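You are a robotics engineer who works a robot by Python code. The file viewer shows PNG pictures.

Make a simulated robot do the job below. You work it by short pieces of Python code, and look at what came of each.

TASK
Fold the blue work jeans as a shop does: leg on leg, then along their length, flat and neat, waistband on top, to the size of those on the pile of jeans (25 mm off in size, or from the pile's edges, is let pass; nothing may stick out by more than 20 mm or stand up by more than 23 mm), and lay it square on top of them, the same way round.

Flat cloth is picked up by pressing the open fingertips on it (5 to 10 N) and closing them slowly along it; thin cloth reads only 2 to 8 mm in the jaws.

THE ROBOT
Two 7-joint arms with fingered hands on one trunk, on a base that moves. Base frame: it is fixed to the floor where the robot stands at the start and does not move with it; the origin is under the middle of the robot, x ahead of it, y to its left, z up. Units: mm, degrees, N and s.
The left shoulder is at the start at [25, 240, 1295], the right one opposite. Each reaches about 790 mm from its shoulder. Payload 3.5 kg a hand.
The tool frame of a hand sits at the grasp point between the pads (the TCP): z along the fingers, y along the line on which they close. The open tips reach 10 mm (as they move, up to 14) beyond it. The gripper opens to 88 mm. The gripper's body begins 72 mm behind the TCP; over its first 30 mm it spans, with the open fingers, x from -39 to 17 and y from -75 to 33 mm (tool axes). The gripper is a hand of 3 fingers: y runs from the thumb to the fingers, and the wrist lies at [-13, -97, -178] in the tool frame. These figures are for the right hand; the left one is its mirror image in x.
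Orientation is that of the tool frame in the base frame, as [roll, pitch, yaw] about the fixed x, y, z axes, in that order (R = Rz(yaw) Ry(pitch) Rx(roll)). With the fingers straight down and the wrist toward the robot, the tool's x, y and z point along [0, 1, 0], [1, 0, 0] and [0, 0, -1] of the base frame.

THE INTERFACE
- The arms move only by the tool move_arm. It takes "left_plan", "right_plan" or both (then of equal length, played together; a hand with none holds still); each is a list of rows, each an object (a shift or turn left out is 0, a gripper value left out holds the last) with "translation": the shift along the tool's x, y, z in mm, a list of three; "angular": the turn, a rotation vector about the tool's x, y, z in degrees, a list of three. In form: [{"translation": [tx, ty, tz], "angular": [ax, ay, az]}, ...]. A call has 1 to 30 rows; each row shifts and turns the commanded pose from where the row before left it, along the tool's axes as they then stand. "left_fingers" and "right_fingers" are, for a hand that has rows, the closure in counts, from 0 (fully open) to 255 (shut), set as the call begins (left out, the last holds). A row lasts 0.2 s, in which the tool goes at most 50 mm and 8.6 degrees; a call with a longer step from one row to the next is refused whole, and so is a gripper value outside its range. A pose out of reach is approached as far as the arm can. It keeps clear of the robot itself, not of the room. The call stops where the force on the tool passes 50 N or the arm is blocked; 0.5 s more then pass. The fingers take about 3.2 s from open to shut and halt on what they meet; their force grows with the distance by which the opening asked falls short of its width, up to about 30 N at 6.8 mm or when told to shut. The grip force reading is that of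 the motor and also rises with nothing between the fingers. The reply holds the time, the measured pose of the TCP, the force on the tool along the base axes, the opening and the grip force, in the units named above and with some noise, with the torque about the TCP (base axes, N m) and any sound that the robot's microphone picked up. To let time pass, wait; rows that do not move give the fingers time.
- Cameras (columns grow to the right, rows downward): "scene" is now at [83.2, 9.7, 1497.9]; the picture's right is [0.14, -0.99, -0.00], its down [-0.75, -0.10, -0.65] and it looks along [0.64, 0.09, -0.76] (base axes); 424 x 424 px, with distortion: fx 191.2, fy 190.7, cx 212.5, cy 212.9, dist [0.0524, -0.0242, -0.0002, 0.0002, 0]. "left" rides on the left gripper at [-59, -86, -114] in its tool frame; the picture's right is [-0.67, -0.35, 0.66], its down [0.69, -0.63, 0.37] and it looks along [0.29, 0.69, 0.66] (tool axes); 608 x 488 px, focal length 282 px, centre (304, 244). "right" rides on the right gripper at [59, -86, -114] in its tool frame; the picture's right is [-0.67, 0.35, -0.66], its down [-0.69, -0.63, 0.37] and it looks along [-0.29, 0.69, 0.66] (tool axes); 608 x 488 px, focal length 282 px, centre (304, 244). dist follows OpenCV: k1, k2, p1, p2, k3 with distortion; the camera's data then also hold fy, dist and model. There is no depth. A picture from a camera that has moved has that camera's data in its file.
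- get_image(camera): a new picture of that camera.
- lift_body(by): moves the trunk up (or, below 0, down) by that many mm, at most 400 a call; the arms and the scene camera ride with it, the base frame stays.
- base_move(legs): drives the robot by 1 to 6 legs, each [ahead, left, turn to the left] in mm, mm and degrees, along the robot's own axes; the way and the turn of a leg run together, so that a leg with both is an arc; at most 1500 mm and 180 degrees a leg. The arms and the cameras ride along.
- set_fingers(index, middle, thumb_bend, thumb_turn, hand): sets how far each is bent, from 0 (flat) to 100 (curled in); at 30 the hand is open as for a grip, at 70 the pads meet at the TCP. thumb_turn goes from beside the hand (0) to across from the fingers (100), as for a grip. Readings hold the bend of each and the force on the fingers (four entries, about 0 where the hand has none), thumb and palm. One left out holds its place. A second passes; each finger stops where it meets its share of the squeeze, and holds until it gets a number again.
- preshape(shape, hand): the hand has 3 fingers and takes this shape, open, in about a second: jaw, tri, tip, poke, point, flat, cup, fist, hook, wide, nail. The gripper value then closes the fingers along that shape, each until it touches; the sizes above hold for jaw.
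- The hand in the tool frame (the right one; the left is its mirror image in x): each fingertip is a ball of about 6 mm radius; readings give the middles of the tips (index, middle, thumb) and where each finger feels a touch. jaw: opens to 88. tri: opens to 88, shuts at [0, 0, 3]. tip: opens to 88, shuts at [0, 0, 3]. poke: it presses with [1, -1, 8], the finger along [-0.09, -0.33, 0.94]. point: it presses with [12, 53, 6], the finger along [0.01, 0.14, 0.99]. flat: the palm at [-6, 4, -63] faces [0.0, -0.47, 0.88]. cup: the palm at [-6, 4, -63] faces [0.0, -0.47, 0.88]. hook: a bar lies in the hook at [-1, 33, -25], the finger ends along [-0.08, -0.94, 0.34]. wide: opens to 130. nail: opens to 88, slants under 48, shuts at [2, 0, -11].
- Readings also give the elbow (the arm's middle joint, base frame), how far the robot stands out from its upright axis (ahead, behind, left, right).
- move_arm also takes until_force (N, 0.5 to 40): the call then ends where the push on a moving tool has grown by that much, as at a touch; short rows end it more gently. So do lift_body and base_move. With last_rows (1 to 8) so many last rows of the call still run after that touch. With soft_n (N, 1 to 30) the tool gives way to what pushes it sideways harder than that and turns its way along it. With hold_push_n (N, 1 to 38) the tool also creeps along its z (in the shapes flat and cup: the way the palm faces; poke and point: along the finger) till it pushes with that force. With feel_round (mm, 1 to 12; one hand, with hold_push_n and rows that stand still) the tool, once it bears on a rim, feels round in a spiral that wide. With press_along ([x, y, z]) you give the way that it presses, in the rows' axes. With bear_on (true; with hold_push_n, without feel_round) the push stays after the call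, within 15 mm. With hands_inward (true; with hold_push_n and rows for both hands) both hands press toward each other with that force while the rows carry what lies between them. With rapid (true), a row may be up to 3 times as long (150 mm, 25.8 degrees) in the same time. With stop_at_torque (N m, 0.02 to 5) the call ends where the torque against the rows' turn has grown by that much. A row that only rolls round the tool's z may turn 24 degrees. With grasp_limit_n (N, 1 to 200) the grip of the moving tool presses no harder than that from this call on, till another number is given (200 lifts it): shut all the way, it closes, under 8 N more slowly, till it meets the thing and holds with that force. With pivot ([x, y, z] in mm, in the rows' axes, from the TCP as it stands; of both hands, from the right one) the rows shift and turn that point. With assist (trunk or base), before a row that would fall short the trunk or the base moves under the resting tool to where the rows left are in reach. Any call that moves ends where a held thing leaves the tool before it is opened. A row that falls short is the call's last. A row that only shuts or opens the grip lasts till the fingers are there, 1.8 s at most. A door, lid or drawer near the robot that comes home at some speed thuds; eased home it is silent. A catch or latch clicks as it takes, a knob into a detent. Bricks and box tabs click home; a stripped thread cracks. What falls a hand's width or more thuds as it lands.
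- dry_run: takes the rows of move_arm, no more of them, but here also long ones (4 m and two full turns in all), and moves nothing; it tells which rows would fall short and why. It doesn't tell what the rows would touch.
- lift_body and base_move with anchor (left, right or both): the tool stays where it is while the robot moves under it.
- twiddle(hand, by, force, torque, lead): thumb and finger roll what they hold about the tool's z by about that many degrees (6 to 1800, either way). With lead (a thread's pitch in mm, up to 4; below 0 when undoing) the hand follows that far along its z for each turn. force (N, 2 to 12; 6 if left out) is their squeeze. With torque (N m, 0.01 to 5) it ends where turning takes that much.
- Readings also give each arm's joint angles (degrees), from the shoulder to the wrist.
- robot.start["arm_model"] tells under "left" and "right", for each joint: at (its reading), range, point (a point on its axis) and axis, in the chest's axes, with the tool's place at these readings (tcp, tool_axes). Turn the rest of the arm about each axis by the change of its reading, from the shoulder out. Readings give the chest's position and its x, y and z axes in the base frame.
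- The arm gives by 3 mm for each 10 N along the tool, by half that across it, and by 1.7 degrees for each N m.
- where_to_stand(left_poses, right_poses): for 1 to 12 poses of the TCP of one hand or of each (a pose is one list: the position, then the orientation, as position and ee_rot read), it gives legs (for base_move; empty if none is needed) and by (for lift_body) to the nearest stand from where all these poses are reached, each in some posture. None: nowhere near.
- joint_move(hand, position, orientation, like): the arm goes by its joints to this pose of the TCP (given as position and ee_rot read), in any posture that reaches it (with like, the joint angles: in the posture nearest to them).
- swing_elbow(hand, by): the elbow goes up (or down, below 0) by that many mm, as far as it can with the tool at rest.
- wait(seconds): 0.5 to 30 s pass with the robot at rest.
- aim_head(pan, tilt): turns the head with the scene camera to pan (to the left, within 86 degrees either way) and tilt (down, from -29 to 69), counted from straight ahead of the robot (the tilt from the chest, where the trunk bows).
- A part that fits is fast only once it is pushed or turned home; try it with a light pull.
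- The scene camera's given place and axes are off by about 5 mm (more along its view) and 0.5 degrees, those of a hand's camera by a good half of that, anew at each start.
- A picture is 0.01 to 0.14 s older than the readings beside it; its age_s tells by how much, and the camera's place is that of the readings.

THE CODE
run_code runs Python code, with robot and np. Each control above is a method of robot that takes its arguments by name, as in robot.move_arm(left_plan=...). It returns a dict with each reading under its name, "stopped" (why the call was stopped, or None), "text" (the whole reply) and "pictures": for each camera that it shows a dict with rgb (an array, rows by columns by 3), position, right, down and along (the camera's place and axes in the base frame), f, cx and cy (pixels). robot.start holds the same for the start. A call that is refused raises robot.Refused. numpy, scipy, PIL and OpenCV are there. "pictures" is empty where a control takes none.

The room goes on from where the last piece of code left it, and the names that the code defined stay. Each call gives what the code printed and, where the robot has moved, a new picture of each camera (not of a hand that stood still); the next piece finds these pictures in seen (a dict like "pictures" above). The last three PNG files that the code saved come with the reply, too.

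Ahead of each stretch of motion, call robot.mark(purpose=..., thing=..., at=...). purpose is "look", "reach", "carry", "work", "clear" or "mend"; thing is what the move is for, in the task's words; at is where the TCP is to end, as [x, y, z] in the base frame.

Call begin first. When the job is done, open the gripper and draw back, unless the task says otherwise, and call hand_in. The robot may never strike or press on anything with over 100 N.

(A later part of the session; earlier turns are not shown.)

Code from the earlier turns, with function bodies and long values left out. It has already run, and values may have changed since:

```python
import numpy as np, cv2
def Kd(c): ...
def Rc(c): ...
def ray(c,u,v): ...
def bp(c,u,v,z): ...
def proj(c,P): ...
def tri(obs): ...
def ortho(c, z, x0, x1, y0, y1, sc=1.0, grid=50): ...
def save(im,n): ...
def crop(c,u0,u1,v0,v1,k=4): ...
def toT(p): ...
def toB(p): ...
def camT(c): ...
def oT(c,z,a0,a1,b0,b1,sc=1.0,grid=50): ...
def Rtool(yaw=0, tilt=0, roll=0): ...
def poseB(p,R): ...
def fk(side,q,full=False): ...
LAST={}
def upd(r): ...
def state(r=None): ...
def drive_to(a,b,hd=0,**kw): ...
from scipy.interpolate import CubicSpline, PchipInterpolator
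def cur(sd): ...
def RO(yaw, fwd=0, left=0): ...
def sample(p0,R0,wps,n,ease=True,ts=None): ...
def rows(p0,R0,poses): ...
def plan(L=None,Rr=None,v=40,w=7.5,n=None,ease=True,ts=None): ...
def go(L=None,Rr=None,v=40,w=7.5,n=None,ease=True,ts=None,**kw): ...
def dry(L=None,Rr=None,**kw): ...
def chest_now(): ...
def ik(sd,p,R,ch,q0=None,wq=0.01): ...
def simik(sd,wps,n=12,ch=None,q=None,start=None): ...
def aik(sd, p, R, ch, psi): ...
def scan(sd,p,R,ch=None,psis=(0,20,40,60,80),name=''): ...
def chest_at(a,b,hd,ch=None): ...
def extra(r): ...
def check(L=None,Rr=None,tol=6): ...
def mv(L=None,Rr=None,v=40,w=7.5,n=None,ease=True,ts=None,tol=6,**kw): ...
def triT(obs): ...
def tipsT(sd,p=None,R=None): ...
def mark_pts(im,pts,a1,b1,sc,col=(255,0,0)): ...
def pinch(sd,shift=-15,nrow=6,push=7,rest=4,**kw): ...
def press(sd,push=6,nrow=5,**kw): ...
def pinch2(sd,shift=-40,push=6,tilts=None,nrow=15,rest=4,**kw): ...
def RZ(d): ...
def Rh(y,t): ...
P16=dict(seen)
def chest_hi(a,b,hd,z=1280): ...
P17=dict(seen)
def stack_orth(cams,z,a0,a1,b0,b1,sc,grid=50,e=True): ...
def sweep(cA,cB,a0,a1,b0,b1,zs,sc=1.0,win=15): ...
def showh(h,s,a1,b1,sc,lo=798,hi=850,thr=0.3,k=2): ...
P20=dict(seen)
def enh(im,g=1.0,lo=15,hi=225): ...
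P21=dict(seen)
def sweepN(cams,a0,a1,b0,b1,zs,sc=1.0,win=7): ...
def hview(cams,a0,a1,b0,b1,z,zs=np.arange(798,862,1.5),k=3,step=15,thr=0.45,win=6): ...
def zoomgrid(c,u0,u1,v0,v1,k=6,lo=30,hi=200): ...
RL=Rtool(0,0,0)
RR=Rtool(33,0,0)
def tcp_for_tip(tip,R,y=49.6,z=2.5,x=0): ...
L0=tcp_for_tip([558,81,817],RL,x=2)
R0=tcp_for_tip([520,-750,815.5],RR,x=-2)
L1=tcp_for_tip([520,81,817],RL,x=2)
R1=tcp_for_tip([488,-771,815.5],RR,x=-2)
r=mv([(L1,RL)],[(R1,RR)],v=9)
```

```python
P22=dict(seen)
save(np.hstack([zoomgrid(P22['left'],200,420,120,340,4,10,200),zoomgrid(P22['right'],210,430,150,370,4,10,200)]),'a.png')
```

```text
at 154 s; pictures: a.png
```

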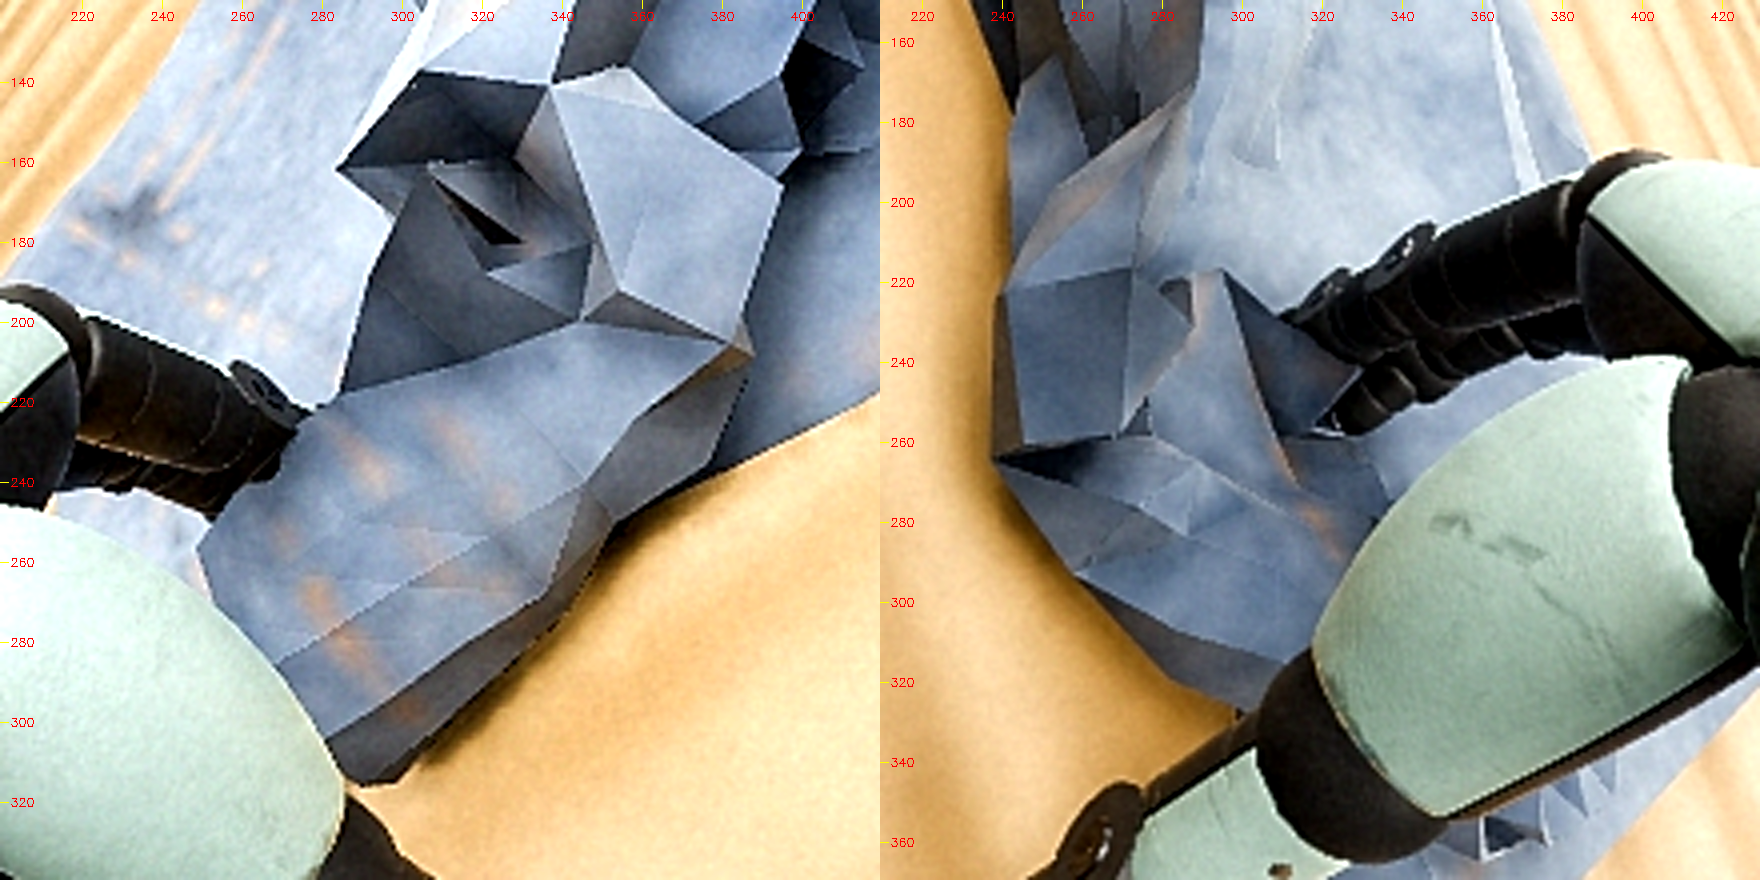

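```python
def arc_close(sd,R,tips,y0,y1,n,x):
    p0,R0_=cur(sd); tip0=p0+R0_@np.array([x,y0,2.5])
    T=PchipInterpolator(np.linspace(0,1,len(tips)+1),np.array([tip0]+tips,float))
    return rows(p0,R0_,[(tcp_for_tip(T((i+1)/n),R,y0+(y1-y0)*(i+1)/n,3,x),R) for i in range(n)])
lp=arc_close('left',RL,[[515,82,833],[505,83,844],[495,84,848]],49.6,21,11,2)
rp=arc_close('right',RR,[[481,-775,828],[473,-780,838],[466,-785,843]],49.6,21,11,-2)
r=upd(robot.move_arm(left_plan=lp,right_plan=rp,left_fingers=168,right_fingers=168)); extra(r); state()
print(LAST['left_bend'],LAST['right_bend'])
```

```text
left T [474.3  82.5 850.4] y [ 1. -0.  0.] z [ 0. -0. -1.] F [ 0.3 -0.8 -1.1] open 28.6 grip 0.1 q [-9.2, 52.4, -6.5, 101.9, 54.9, -53.1, 29.0] elb [  97.  128. 1088.]
right T [ 447.  -794.9  845.4] y [0.84 0.55 0.  ] z [ 0.  0. -1.] F [-0.3 -0.6 -1.2] open 29.4 grip 0.0 q [-9.0, 52.7, -0.8, 91.4, 95.2, -59.7, -30.0] elb [  94. -830. 1092.]
t 156.3 base T [  98. -349.] -0.4 chest T [  76.2 -349.8 1275.3] chest z ax [ 0.031 -0.     1.   ] out [430.0, 260.0, 550.0, 570.0] trunk [-349.0, 105.0] stopped None
[57.0, 56.0, 57.0, 100.0] [57.0, 57.0, 57.0, 100.0]
at 156 s; pictures: scene, right, left
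```

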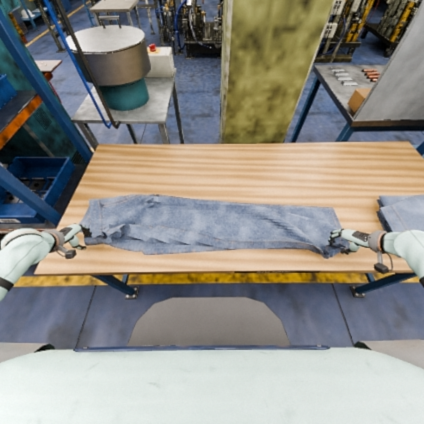

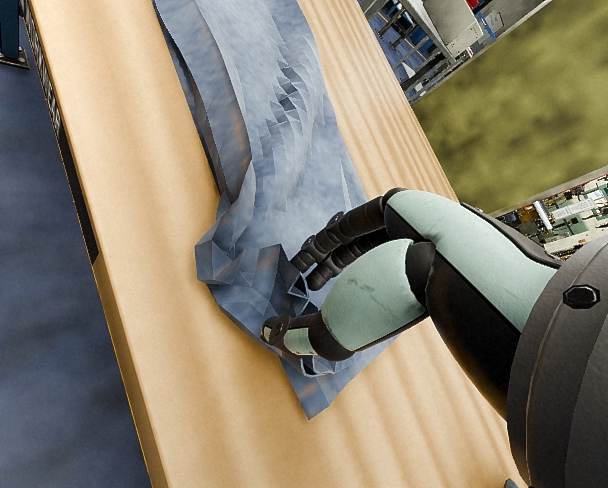

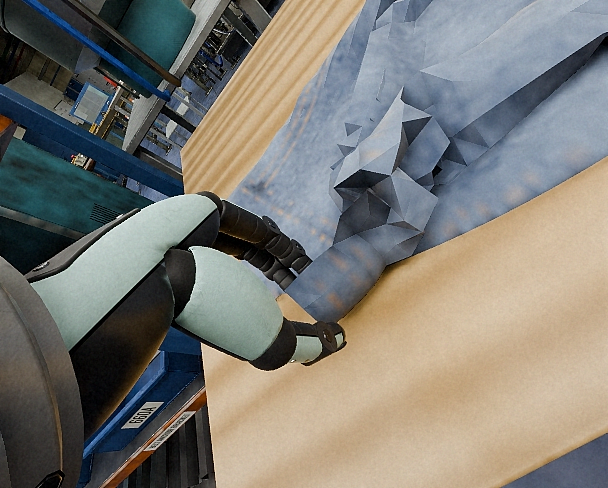

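```python
P23=dict(seen)
save(np.hstack([zoomgrid(P23['left'],230,430,170,370,4.5,10,200),zoomgrid(P23['right'],180,380,200,400,4.5,10,200)]),'a.png')
```

```text
at 156 s; pictures: a.png
```

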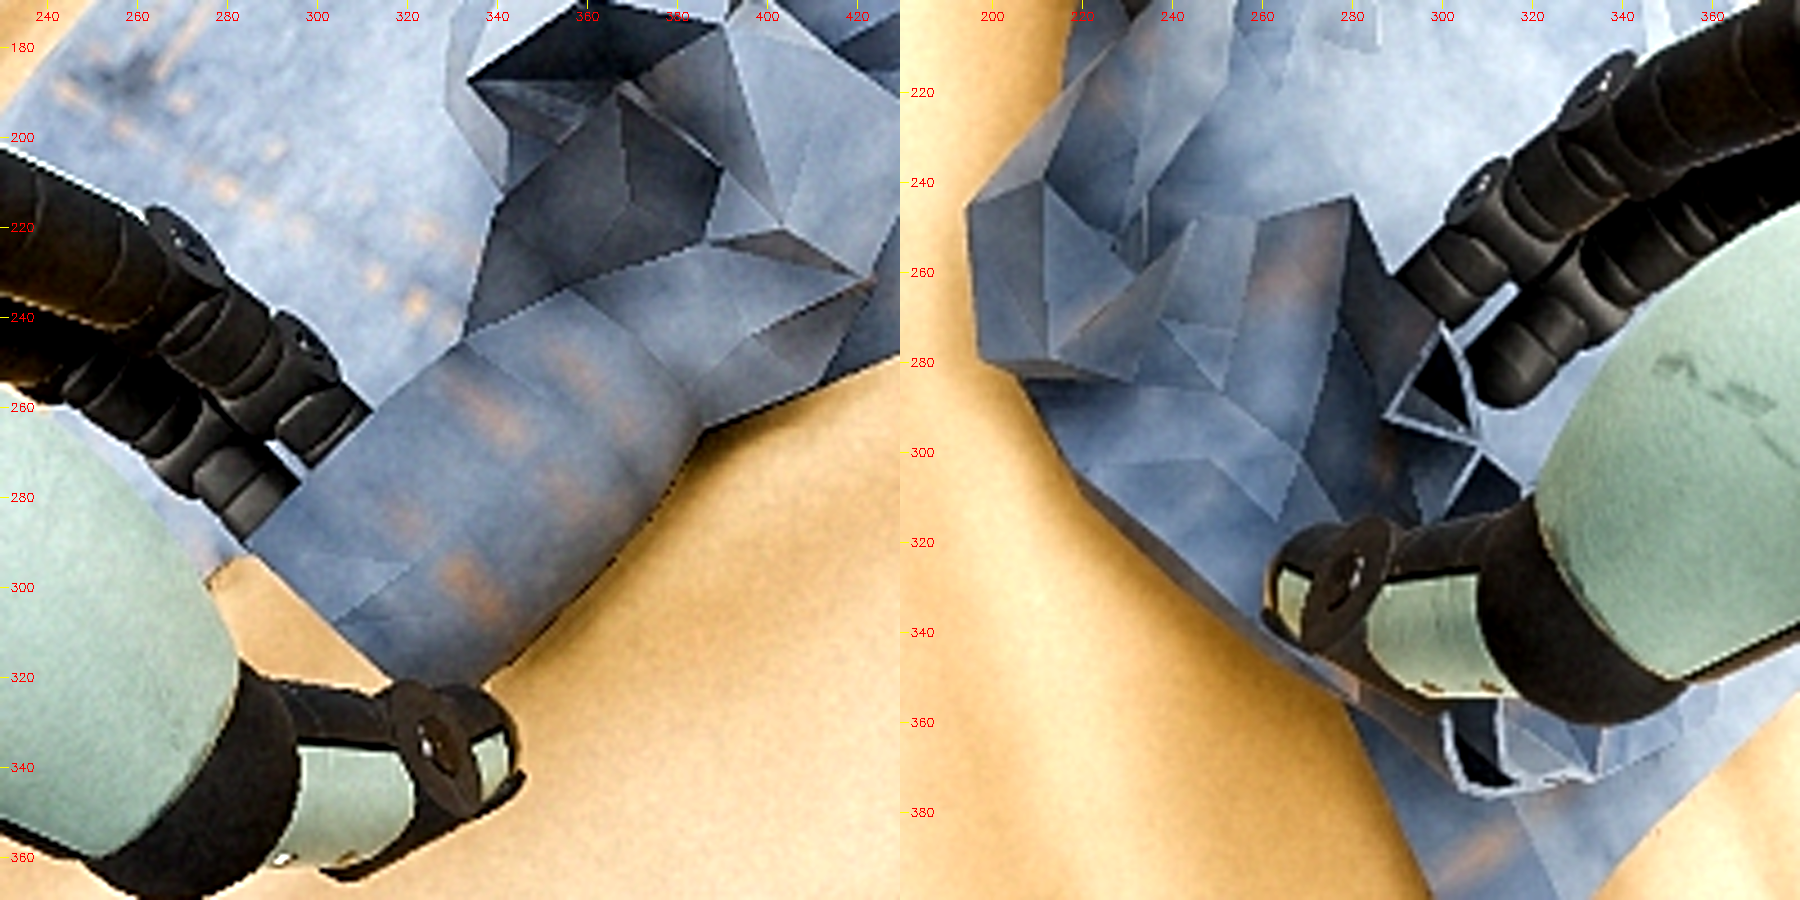

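```python
pl,_=cur('left'); pr,_=cur('right')
r=mv([(pl+[2,0,-9],RL),(pl+[2,0,-9.1],RL)],[(pr+[0,1,-9],RR),(pr+[0,1,-9.1],RR)],n=10,ts=[0,0.35,1],ease=False,left_fingers=255,right_fingers=255)
print(LAST['left_bend'],LAST['right_bend'])
```

```text
left T [475.8  82.4 841.9] y [ 1.    0.   -0.01] z [-0.01 -0.   -1.  ] F [-0.1 -0.2 -0.7] open 0.0 grip 29.6 q [-8.4, 51.5, -7.3, 100.3, 54.2, -52.7, 28.7] elb [ 101.  124. 1084.]
right T [ 447.2 -794.   836.4] y [ 0.84  0.54 -0.  ] z [ 0. -0. -1.] F [-0.1  0.5  1.6] open 0.0 grip 30.4 q [-8.8, 51.7, -1.4, 90.6, 93.3, -58.6, -30.2] elb [  95. -826. 1087.]
t 158.9 base T [  98. -349.] -0.4 chest T [  76.3 -349.9 1275.3] chest z ax [ 0.031 -0.     1.   ] out [410.0, 260.0, 540.0, 560.0] trunk [-349.0, 105.0] stopped None
[68.0, 71.0, 32.0, 100.0] [65.0, 71.0, 70.0, 100.0]
at 159 s; pictures: scene, right, left
```

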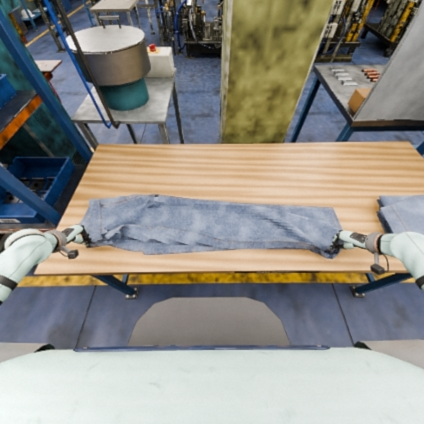

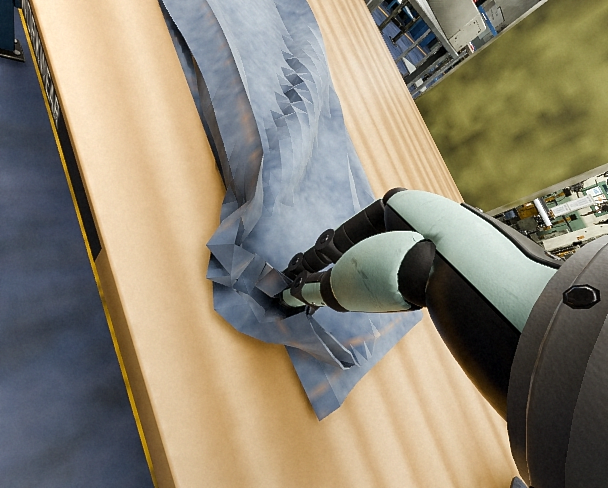

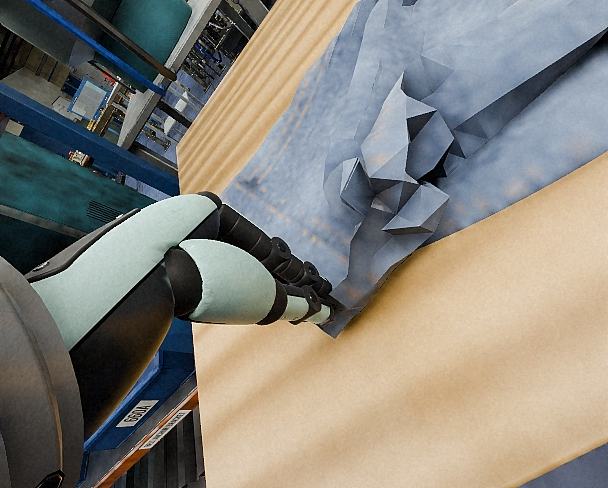

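```python
P24=dict(seen)
save(np.hstack([zoomgrid(P24['left'],230,430,170,370,4.5,10,200),zoomgrid(P24['right'],180,380,200,400,4.5,10,200)]),'a.png')
print(np.round(tipsT('left'),1),np.round(tipsT('right'),1))
robot.mark(purpose='mend',thing='waist and hem corners of the upper leg',at=list(toB([440,-835,875])))
r=mv([([476,92,860],RL),([480,120,872],RL)],[([443,-806,858],RR),([440,-830,872],RR)],v=10)
```

```text
[[479.7  74.7 837.7]
 [477.   92.6 838.3]
 [469.1  81.7 837.4]] [[ 449.3 -784.7  831.2]
 [ 451.6 -802.6  832.9]
 [ 447.1 -792.6  834.1]]
left T [479.6 120.1 871.9] y [1. 0. 0.] z [ 0. -0. -1.] F [ 0.5 -1.5  0.4] open 0.0 grip 29.8 q [-9.2, 58.2, -4.5, 98.9, 63.2, -51.0, 24.4] elb [ 102.  145. 1114.]
right T [ 440.7 -830.   872.6] y [0.84 0.55 0.  ] z [-0.    0.01 -1.  ] F [ 0.6  1.2 -1.7] open 0.0 grip 30.2 q [-10.8, 57.2, 3.2, 89.9, 103.1, -62.8, -33.0] elb [  89. -845. 1113.]
t 160.8 base T [  98. -349.] -0.4 chest T [  76.5 -349.7 1275.3] chest z ax [ 0.031 -0.     1.   ] out [420.0, 260.0, 570.0, 600.0] trunk [-349.0, 105.0] stopped None
at 161 s; pictures: scene, right, left, a.png
```

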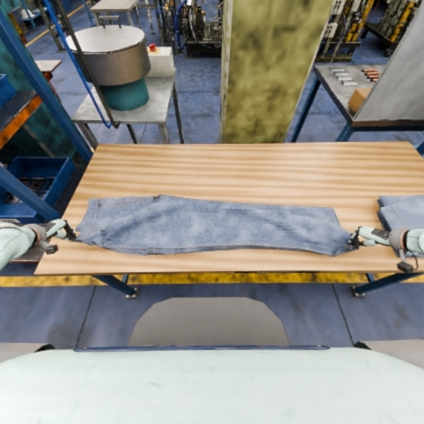

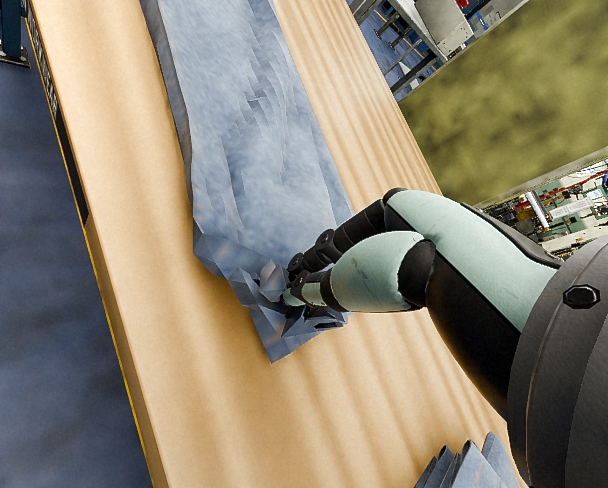

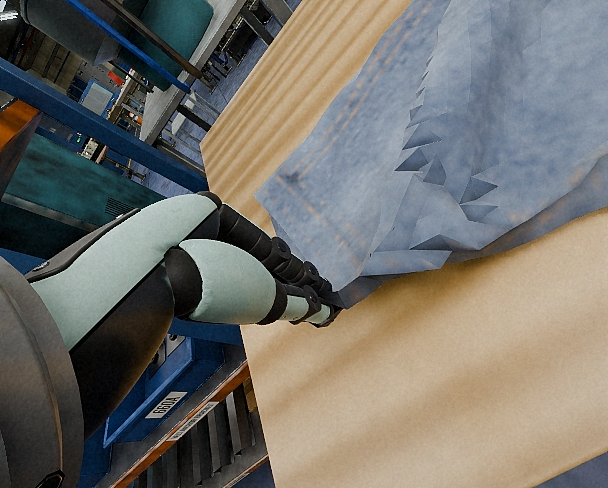

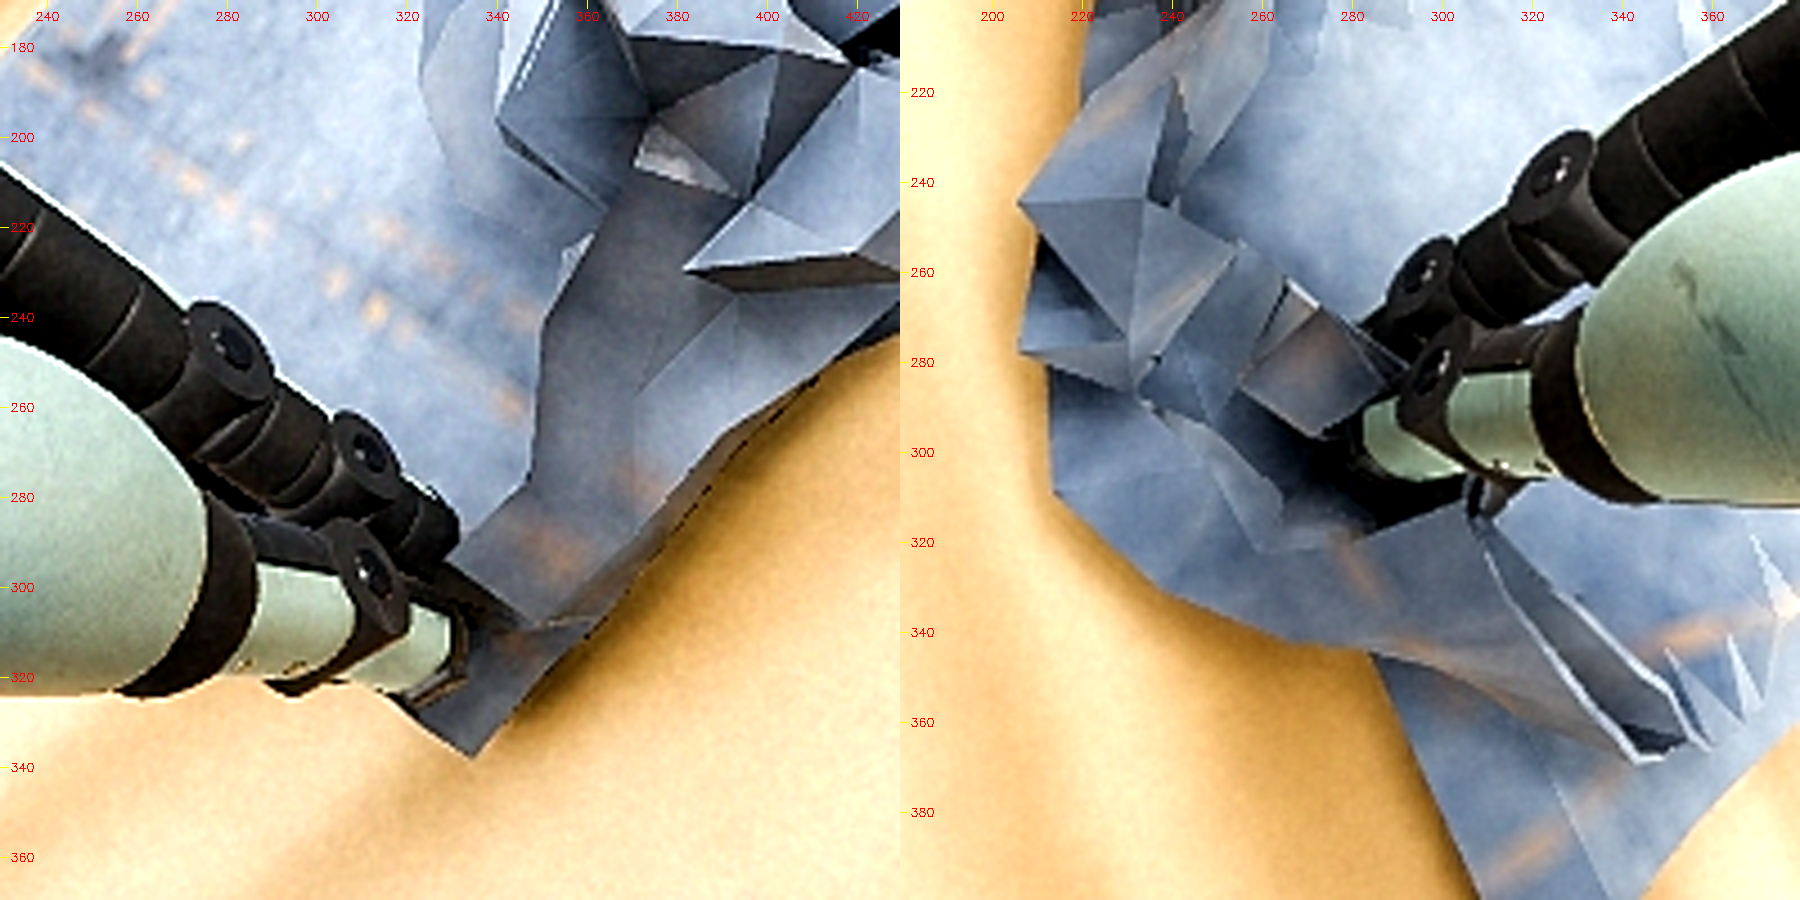

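```python
P25=dict(seen)
save(stack_orth([P25['scene']],815,380,760,-920,220,1.4),'a.png')
save(enh(np.hstack([oT(P25['left'],820,400,760,-200,220,2),oT(P25['right'],820,400,760,-920,-500,2)])),'b.png')
```

```text
at 161 s; pictures: a.png, b.png
```

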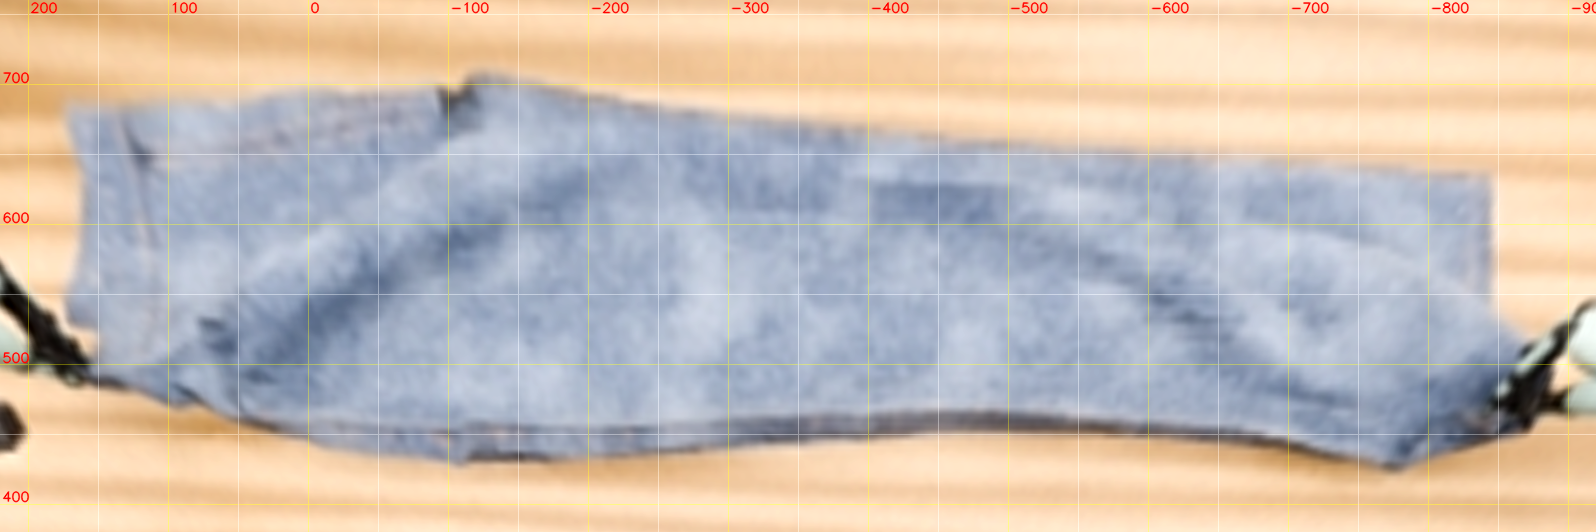

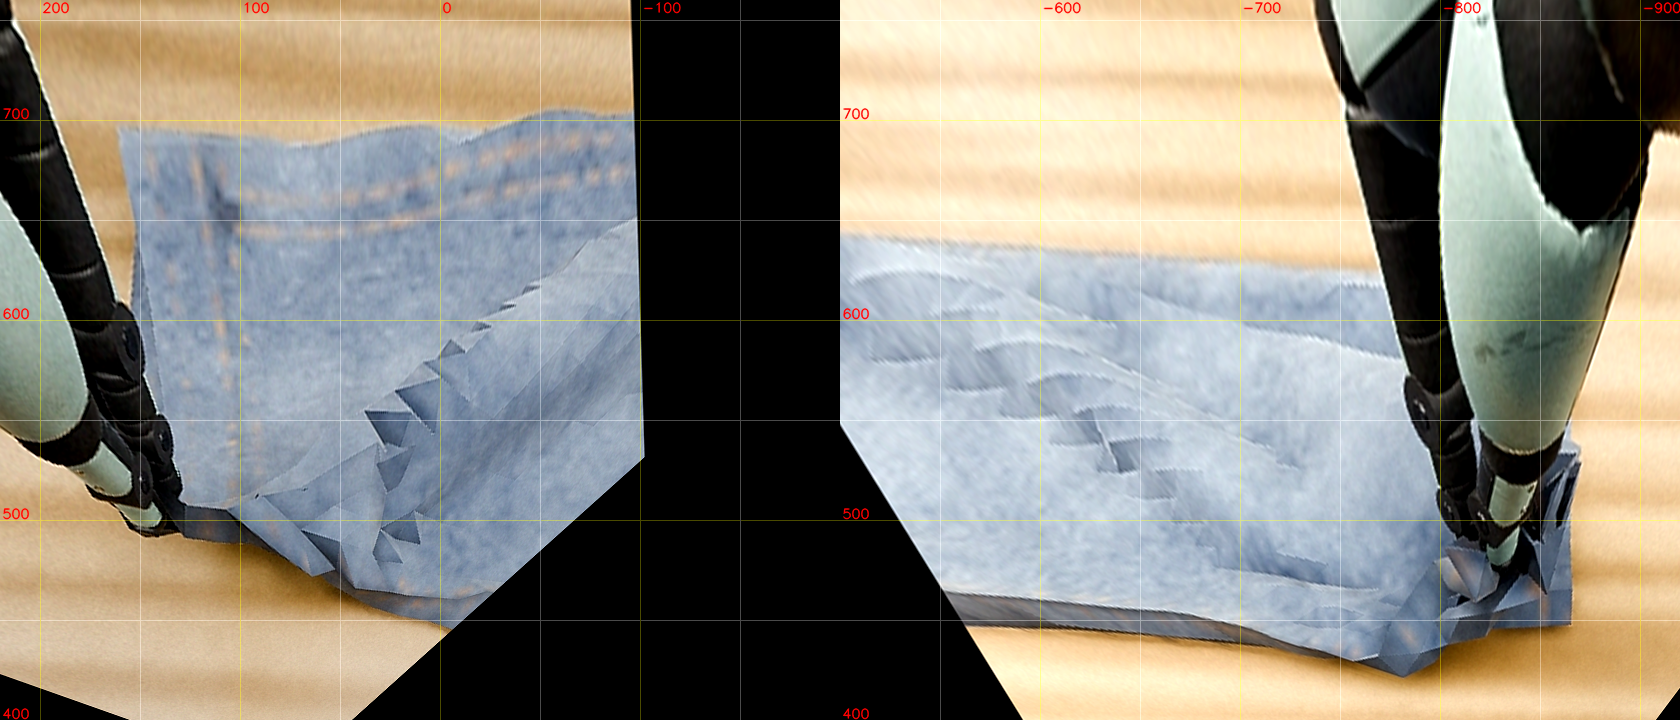

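```python
r=mv([([510,135,895],Rtool(0,12,0)),([548,142,902],Rtool(0,20,0))],[([470,-842,895],Rtool(22,12,0)),([505,-848,902],Rtool(12,20,0))],v=10)
```

```text
left T [548.5 142.1 901.1] y [ 0.94 -0.    0.34] z [ 0.34  0.   -0.94] F [-0.4 -2.8  0.2] open 0.0 grip 29.9 q [-5.4, 54.1, -2.4, 90.8, 59.6, -28.8, 9.0] elb [ 116.  134. 1096.]
right T [ 505.1 -847.3  901.4] y [0.92 0.2  0.34] z [ 0.33  0.07 -0.94] F [-1.9  1.5 -2.4] open 0.0 grip 30.0 q [-10.5, 46.9, 11.4, 89.7, 93.1, -42.7, -30.5] elb [  84. -814. 1074.]
t 163.3 base T [  98. -349.] -0.4 chest T [  76.6 -349.8 1275.3] chest z ax [ 0.031 -0.     1.   ] out [480.0, 260.0, 570.0, 600.0] trunk [-349.0, 105.0] stopped None
at 163 s; pictures: scene, right, left
```

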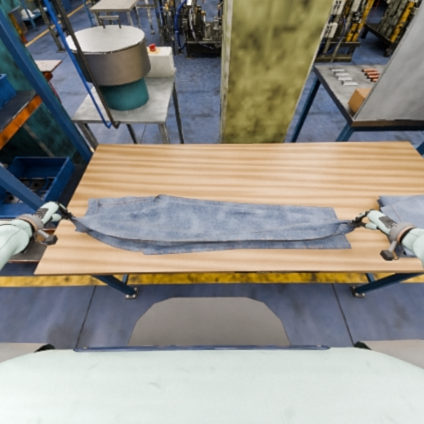

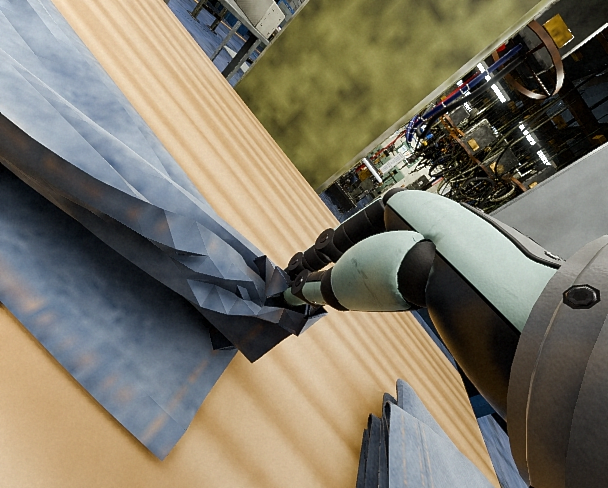

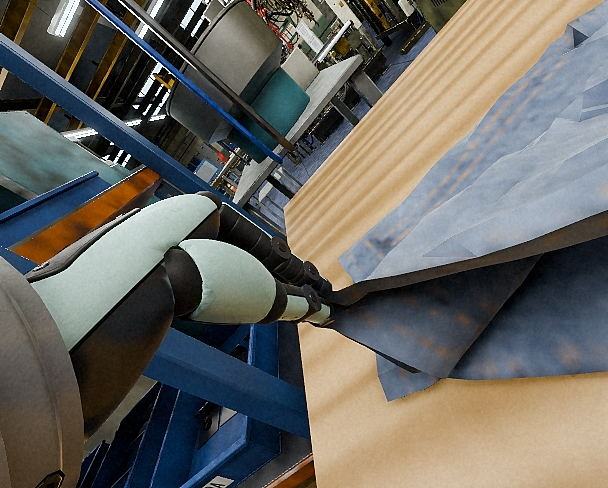

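```python
P26=dict(seen)
save(stack_orth([P26['scene']],810,380,760,-950,260,1.3),'a.png')
save(np.hstack([zoomgrid(P26['left'],290,608,100,420,2.7,0,200),zoomgrid(P26['right'],30,350,150,470,2.7,0,200)]),'b.png')
```

```text
at 163 s; pictures: a.png, b.png
```

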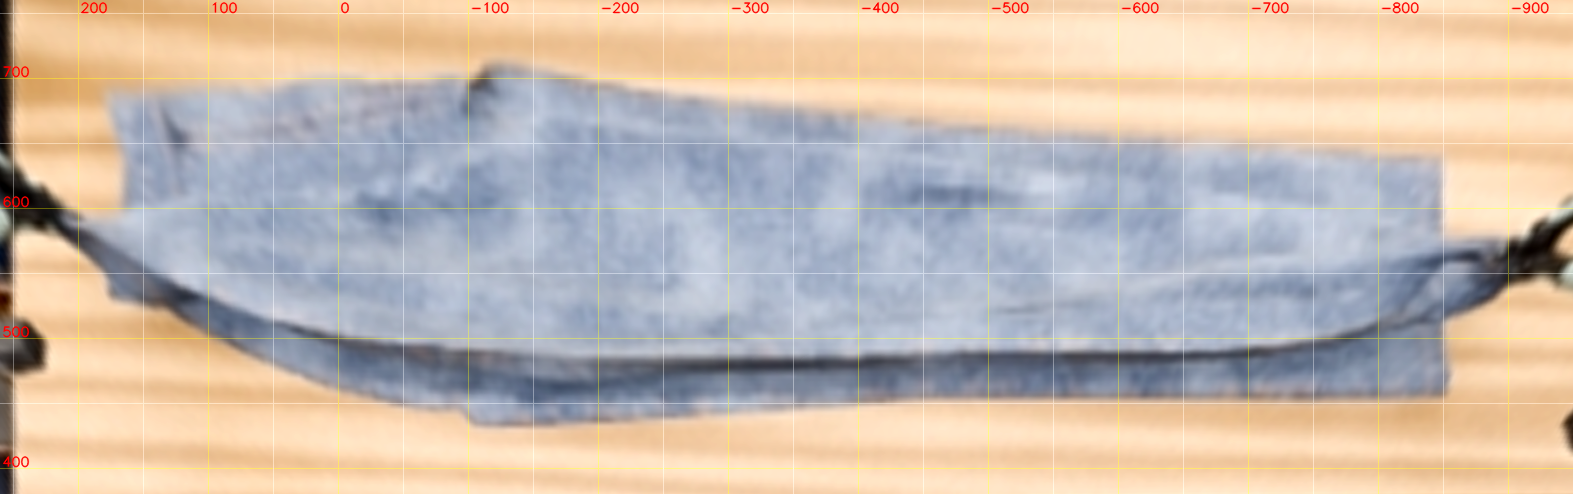

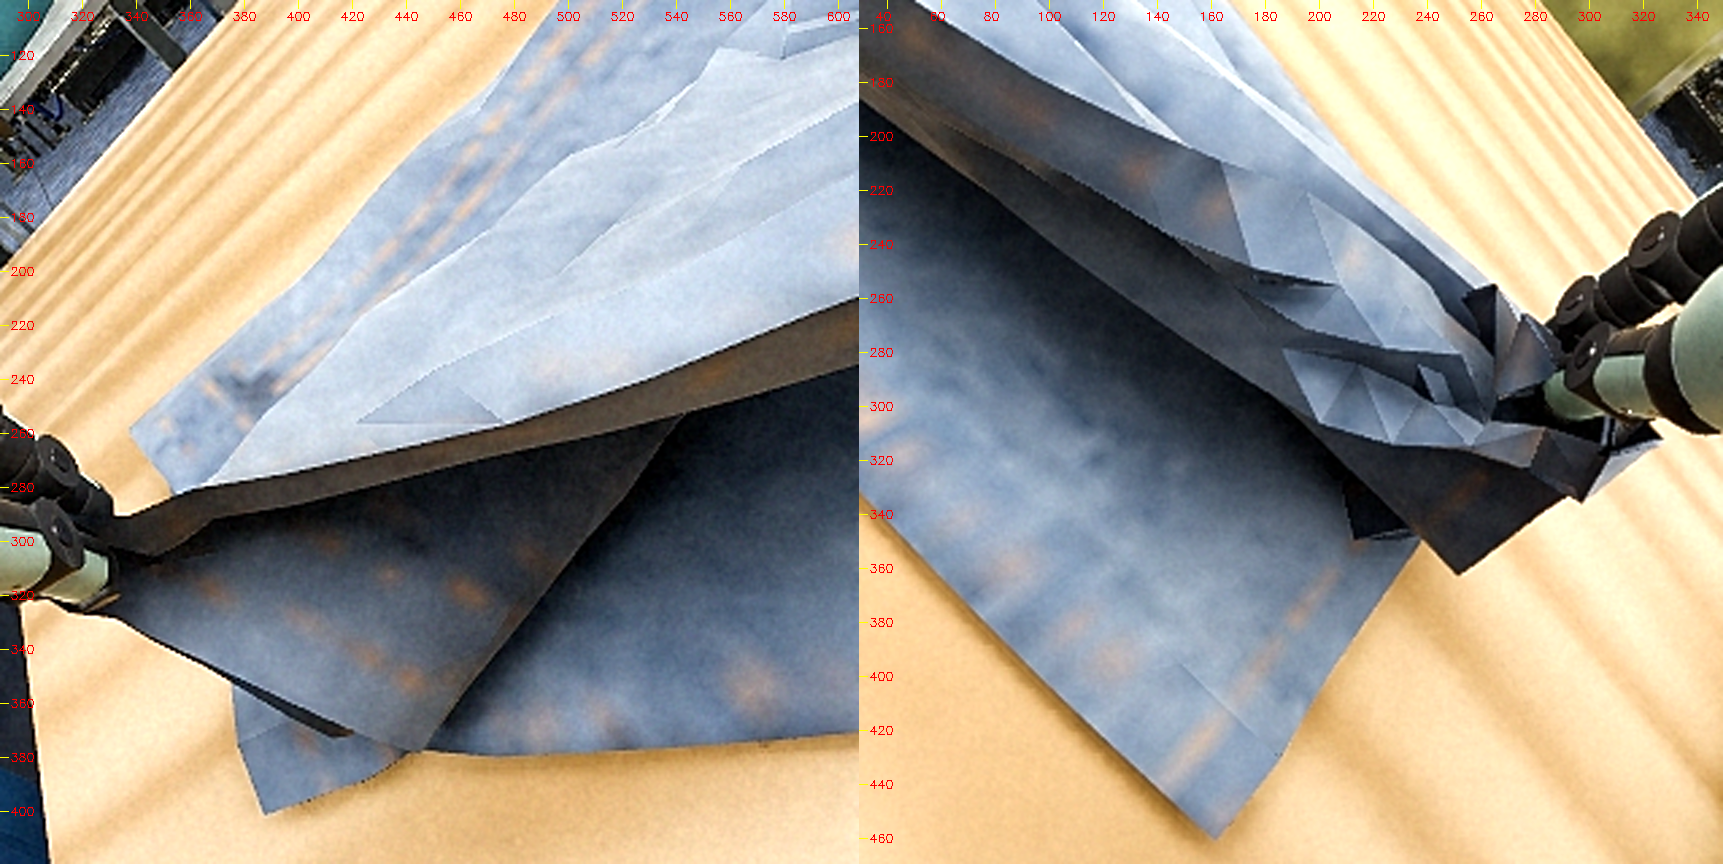

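```python
Lw=[([620,143,975],Rtool(0,28,0)),([690,143,1003],Rtool(0,32,0)),([750,143,1000],Rtool(0,35,0))]
Rw=[([565,-848,965],Rtool(8,28,0)),([625,-848,998],Rtool(4,32,0)),([675,-848,1005],Rtool(0,35,0))]
simik('left',Lw,4); simik('right',Rw,4)
r=mv(Lw,Rw,v=22)
```

```text
left [584. 143. 947.] [ -1.  55.  -1.  91.  60. -30.  10.] 0.1 [ 138.  138. 1100.]
left [630. 143. 981.] [  7.  55.  -2.  86.  61. -29.   9.] 0.4 [ 173.  134. 1103.]
left [ 688.  143. 1003.] [ 19.  53.  -7.  75.  64. -27.   2.] 1.3 [ 226.  122. 1110.]
left [ 750.  143. 1000.] [ 32.  47. -11.  57.  76. -22. -18.] 4.8 [ 287.   90. 1117.]
right [ 537. -848.  941.] [ -7.  47.  12.  90.  90. -41. -26.] 0.4 [ 102. -816. 1076.]
right [ 577. -848.  973.] [ -1.  47.  12.  89.  85. -39. -21.] 0.6 [ 130. -815. 1074.]
right [ 624. -848.  998.] [  7.  46.  11.  85.  77. -38. -16.] 0.7 [ 171. -807. 1072.]
right [ 675. -848. 1005.] [ 16.  41.  10.  77.  69. -35. -14.] 0.6 [ 217. -787. 1069.]
left T [ 750.8  143.4 1000.5] y [0.82 0.01 0.57] z [ 0.57 -0.   -0.82] F [ 0.3 -3.8 -2.9] open 0.0 grip 29.4 q [32.8, 49.6, -14.8, 56.1, 81.8, -19.5, -20.5] elb [ 287.   97. 1125.]
right T [ 675.9 -848.2 1004.8] y [ 0.82 -0.01  0.57] z [ 0.57 -0.   -0.82] F [ 0.3  3.6 -2. ] open 0.0 grip 29.3 q [15.9, 42.6, 8.7, 78.1, 67.2, -34.6, -10.7] elb [ 214. -792. 1070.]
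t 166.9 base T [  98. -349.] -0.4 chest T [  79.2 -349.7 1274.4] chest z ax [ 0.034 -0.     0.999] out [670.0, 260.0, 560.0, 560.0] trunk [-349.0, 105.0] stopped None
at 167 s; pictures: scene, right, left
```

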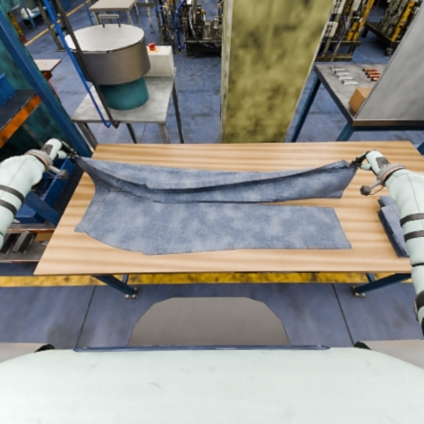

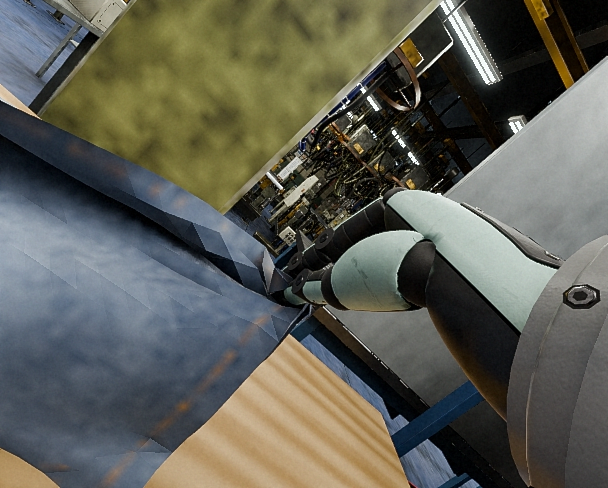

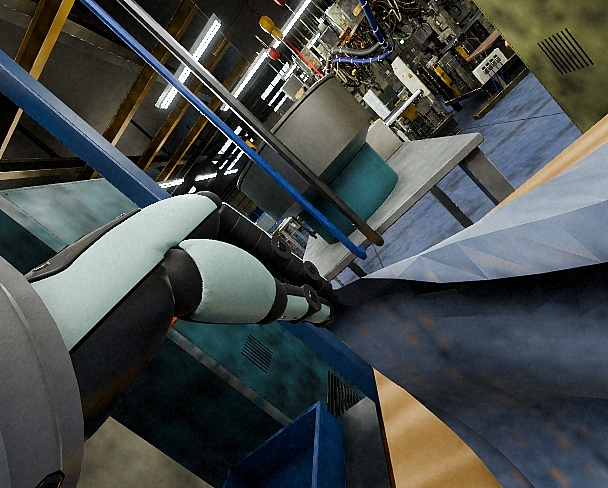

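```python
P27=dict(seen)
save(stack_orth([P27['scene']],804,380,900,-950,260,1.3),'a.png')
save(enh(crop(P27['scene'],50,390,130,270,4.5)),'b.png')
```

```text
at 167 s; pictures: a.png, b.png
```

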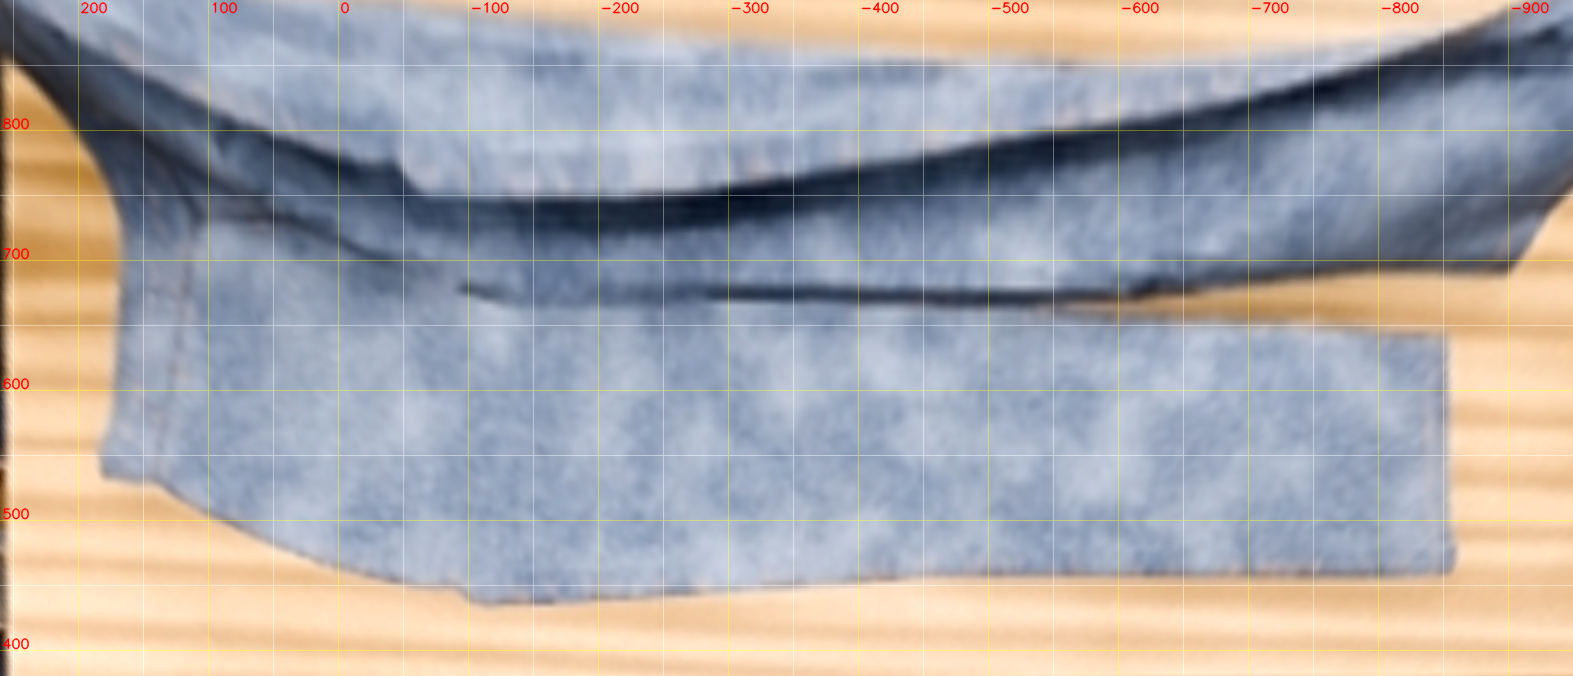

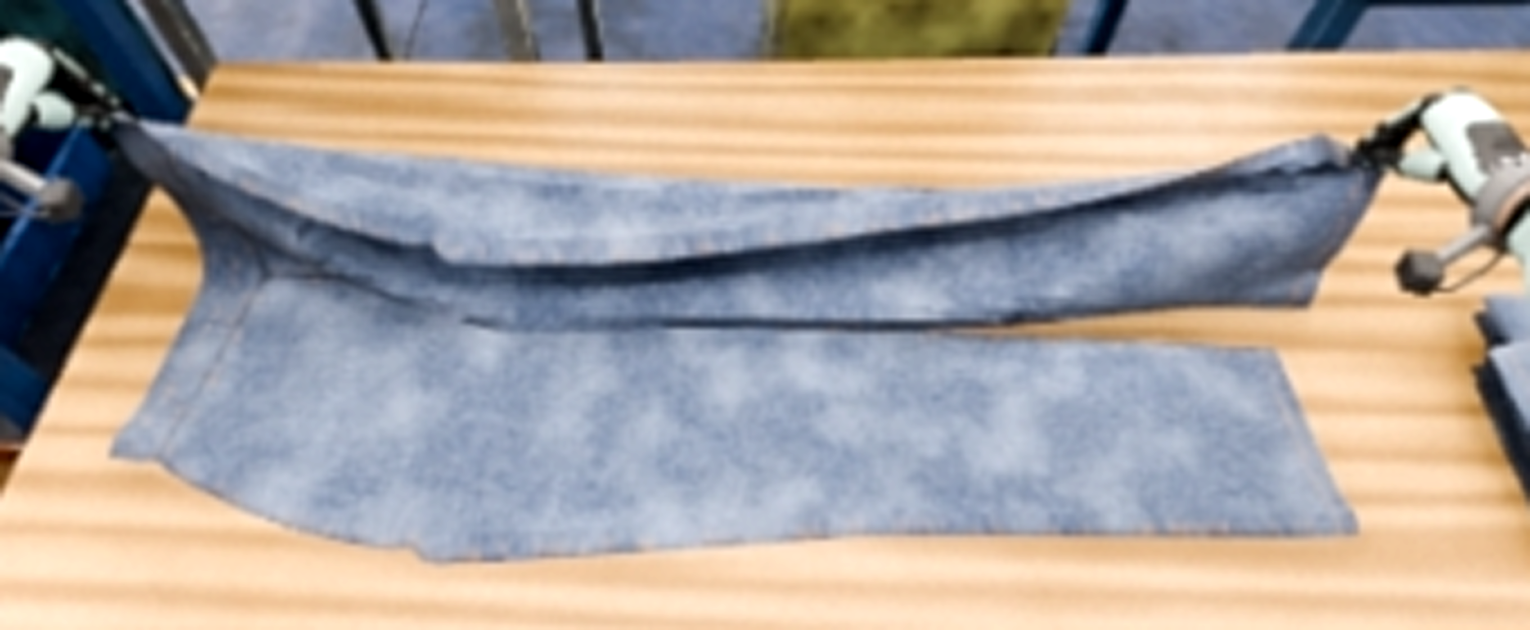

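```python
Lw=[([765,143,997],Rtool(0,38,0))]
Rw=[([765,-843,1058],Rtool(0,42,0))]
r=mv(Lw,Rw,v=16)
```

```text
left T [764.6 143.8 996.2] y [ 0.79 -0.    0.61] z [ 0.61  0.   -0.79] F [-1.3 -3.8 -1.4] open 0.0 grip 29.9 q [35.0, 45.0, -10.0, 49.5, 94.9, -18.6, -42.0] elb [ 302.   79. 1118.]
right T [ 764.7 -843.2 1058.4] y [0.74 0.01 0.67] z [ 0.67 -0.   -0.74] F [-0.2  2.4 -1.8] open 0.0 grip 29.5 q [33.8, 41.2, 5.0, 58.9, 77.3, -27.8, -29.6] elb [ 296. -772. 1107.]
t 172.2 base T [  98. -349.] -0.4 chest T [  79.6 -349.5 1274.7] chest z ax [0.034 0.    0.999] out [690.0, 260.0, 570.0, 560.0] trunk [-349.0, 105.0] stopped None
at 172 s; pictures: scene, right, left
```

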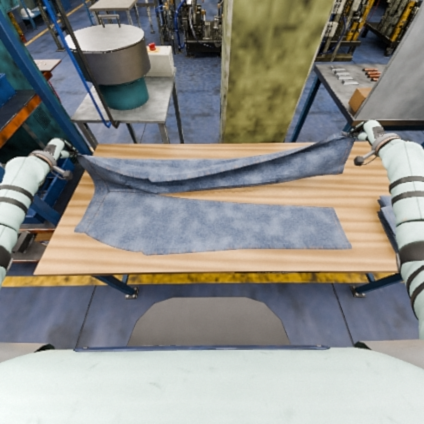

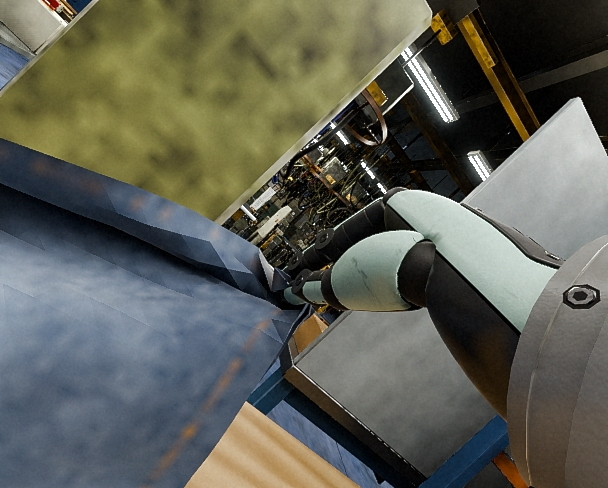

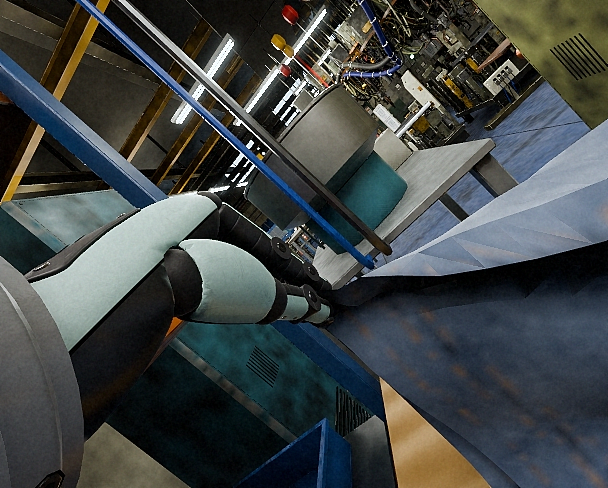

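```python
P28=dict(seen)
save(stack_orth([P28['scene']],804,380,900,-950,260,1.3),'a.png')
```

```text
at 172 s; pictures: a.png
```

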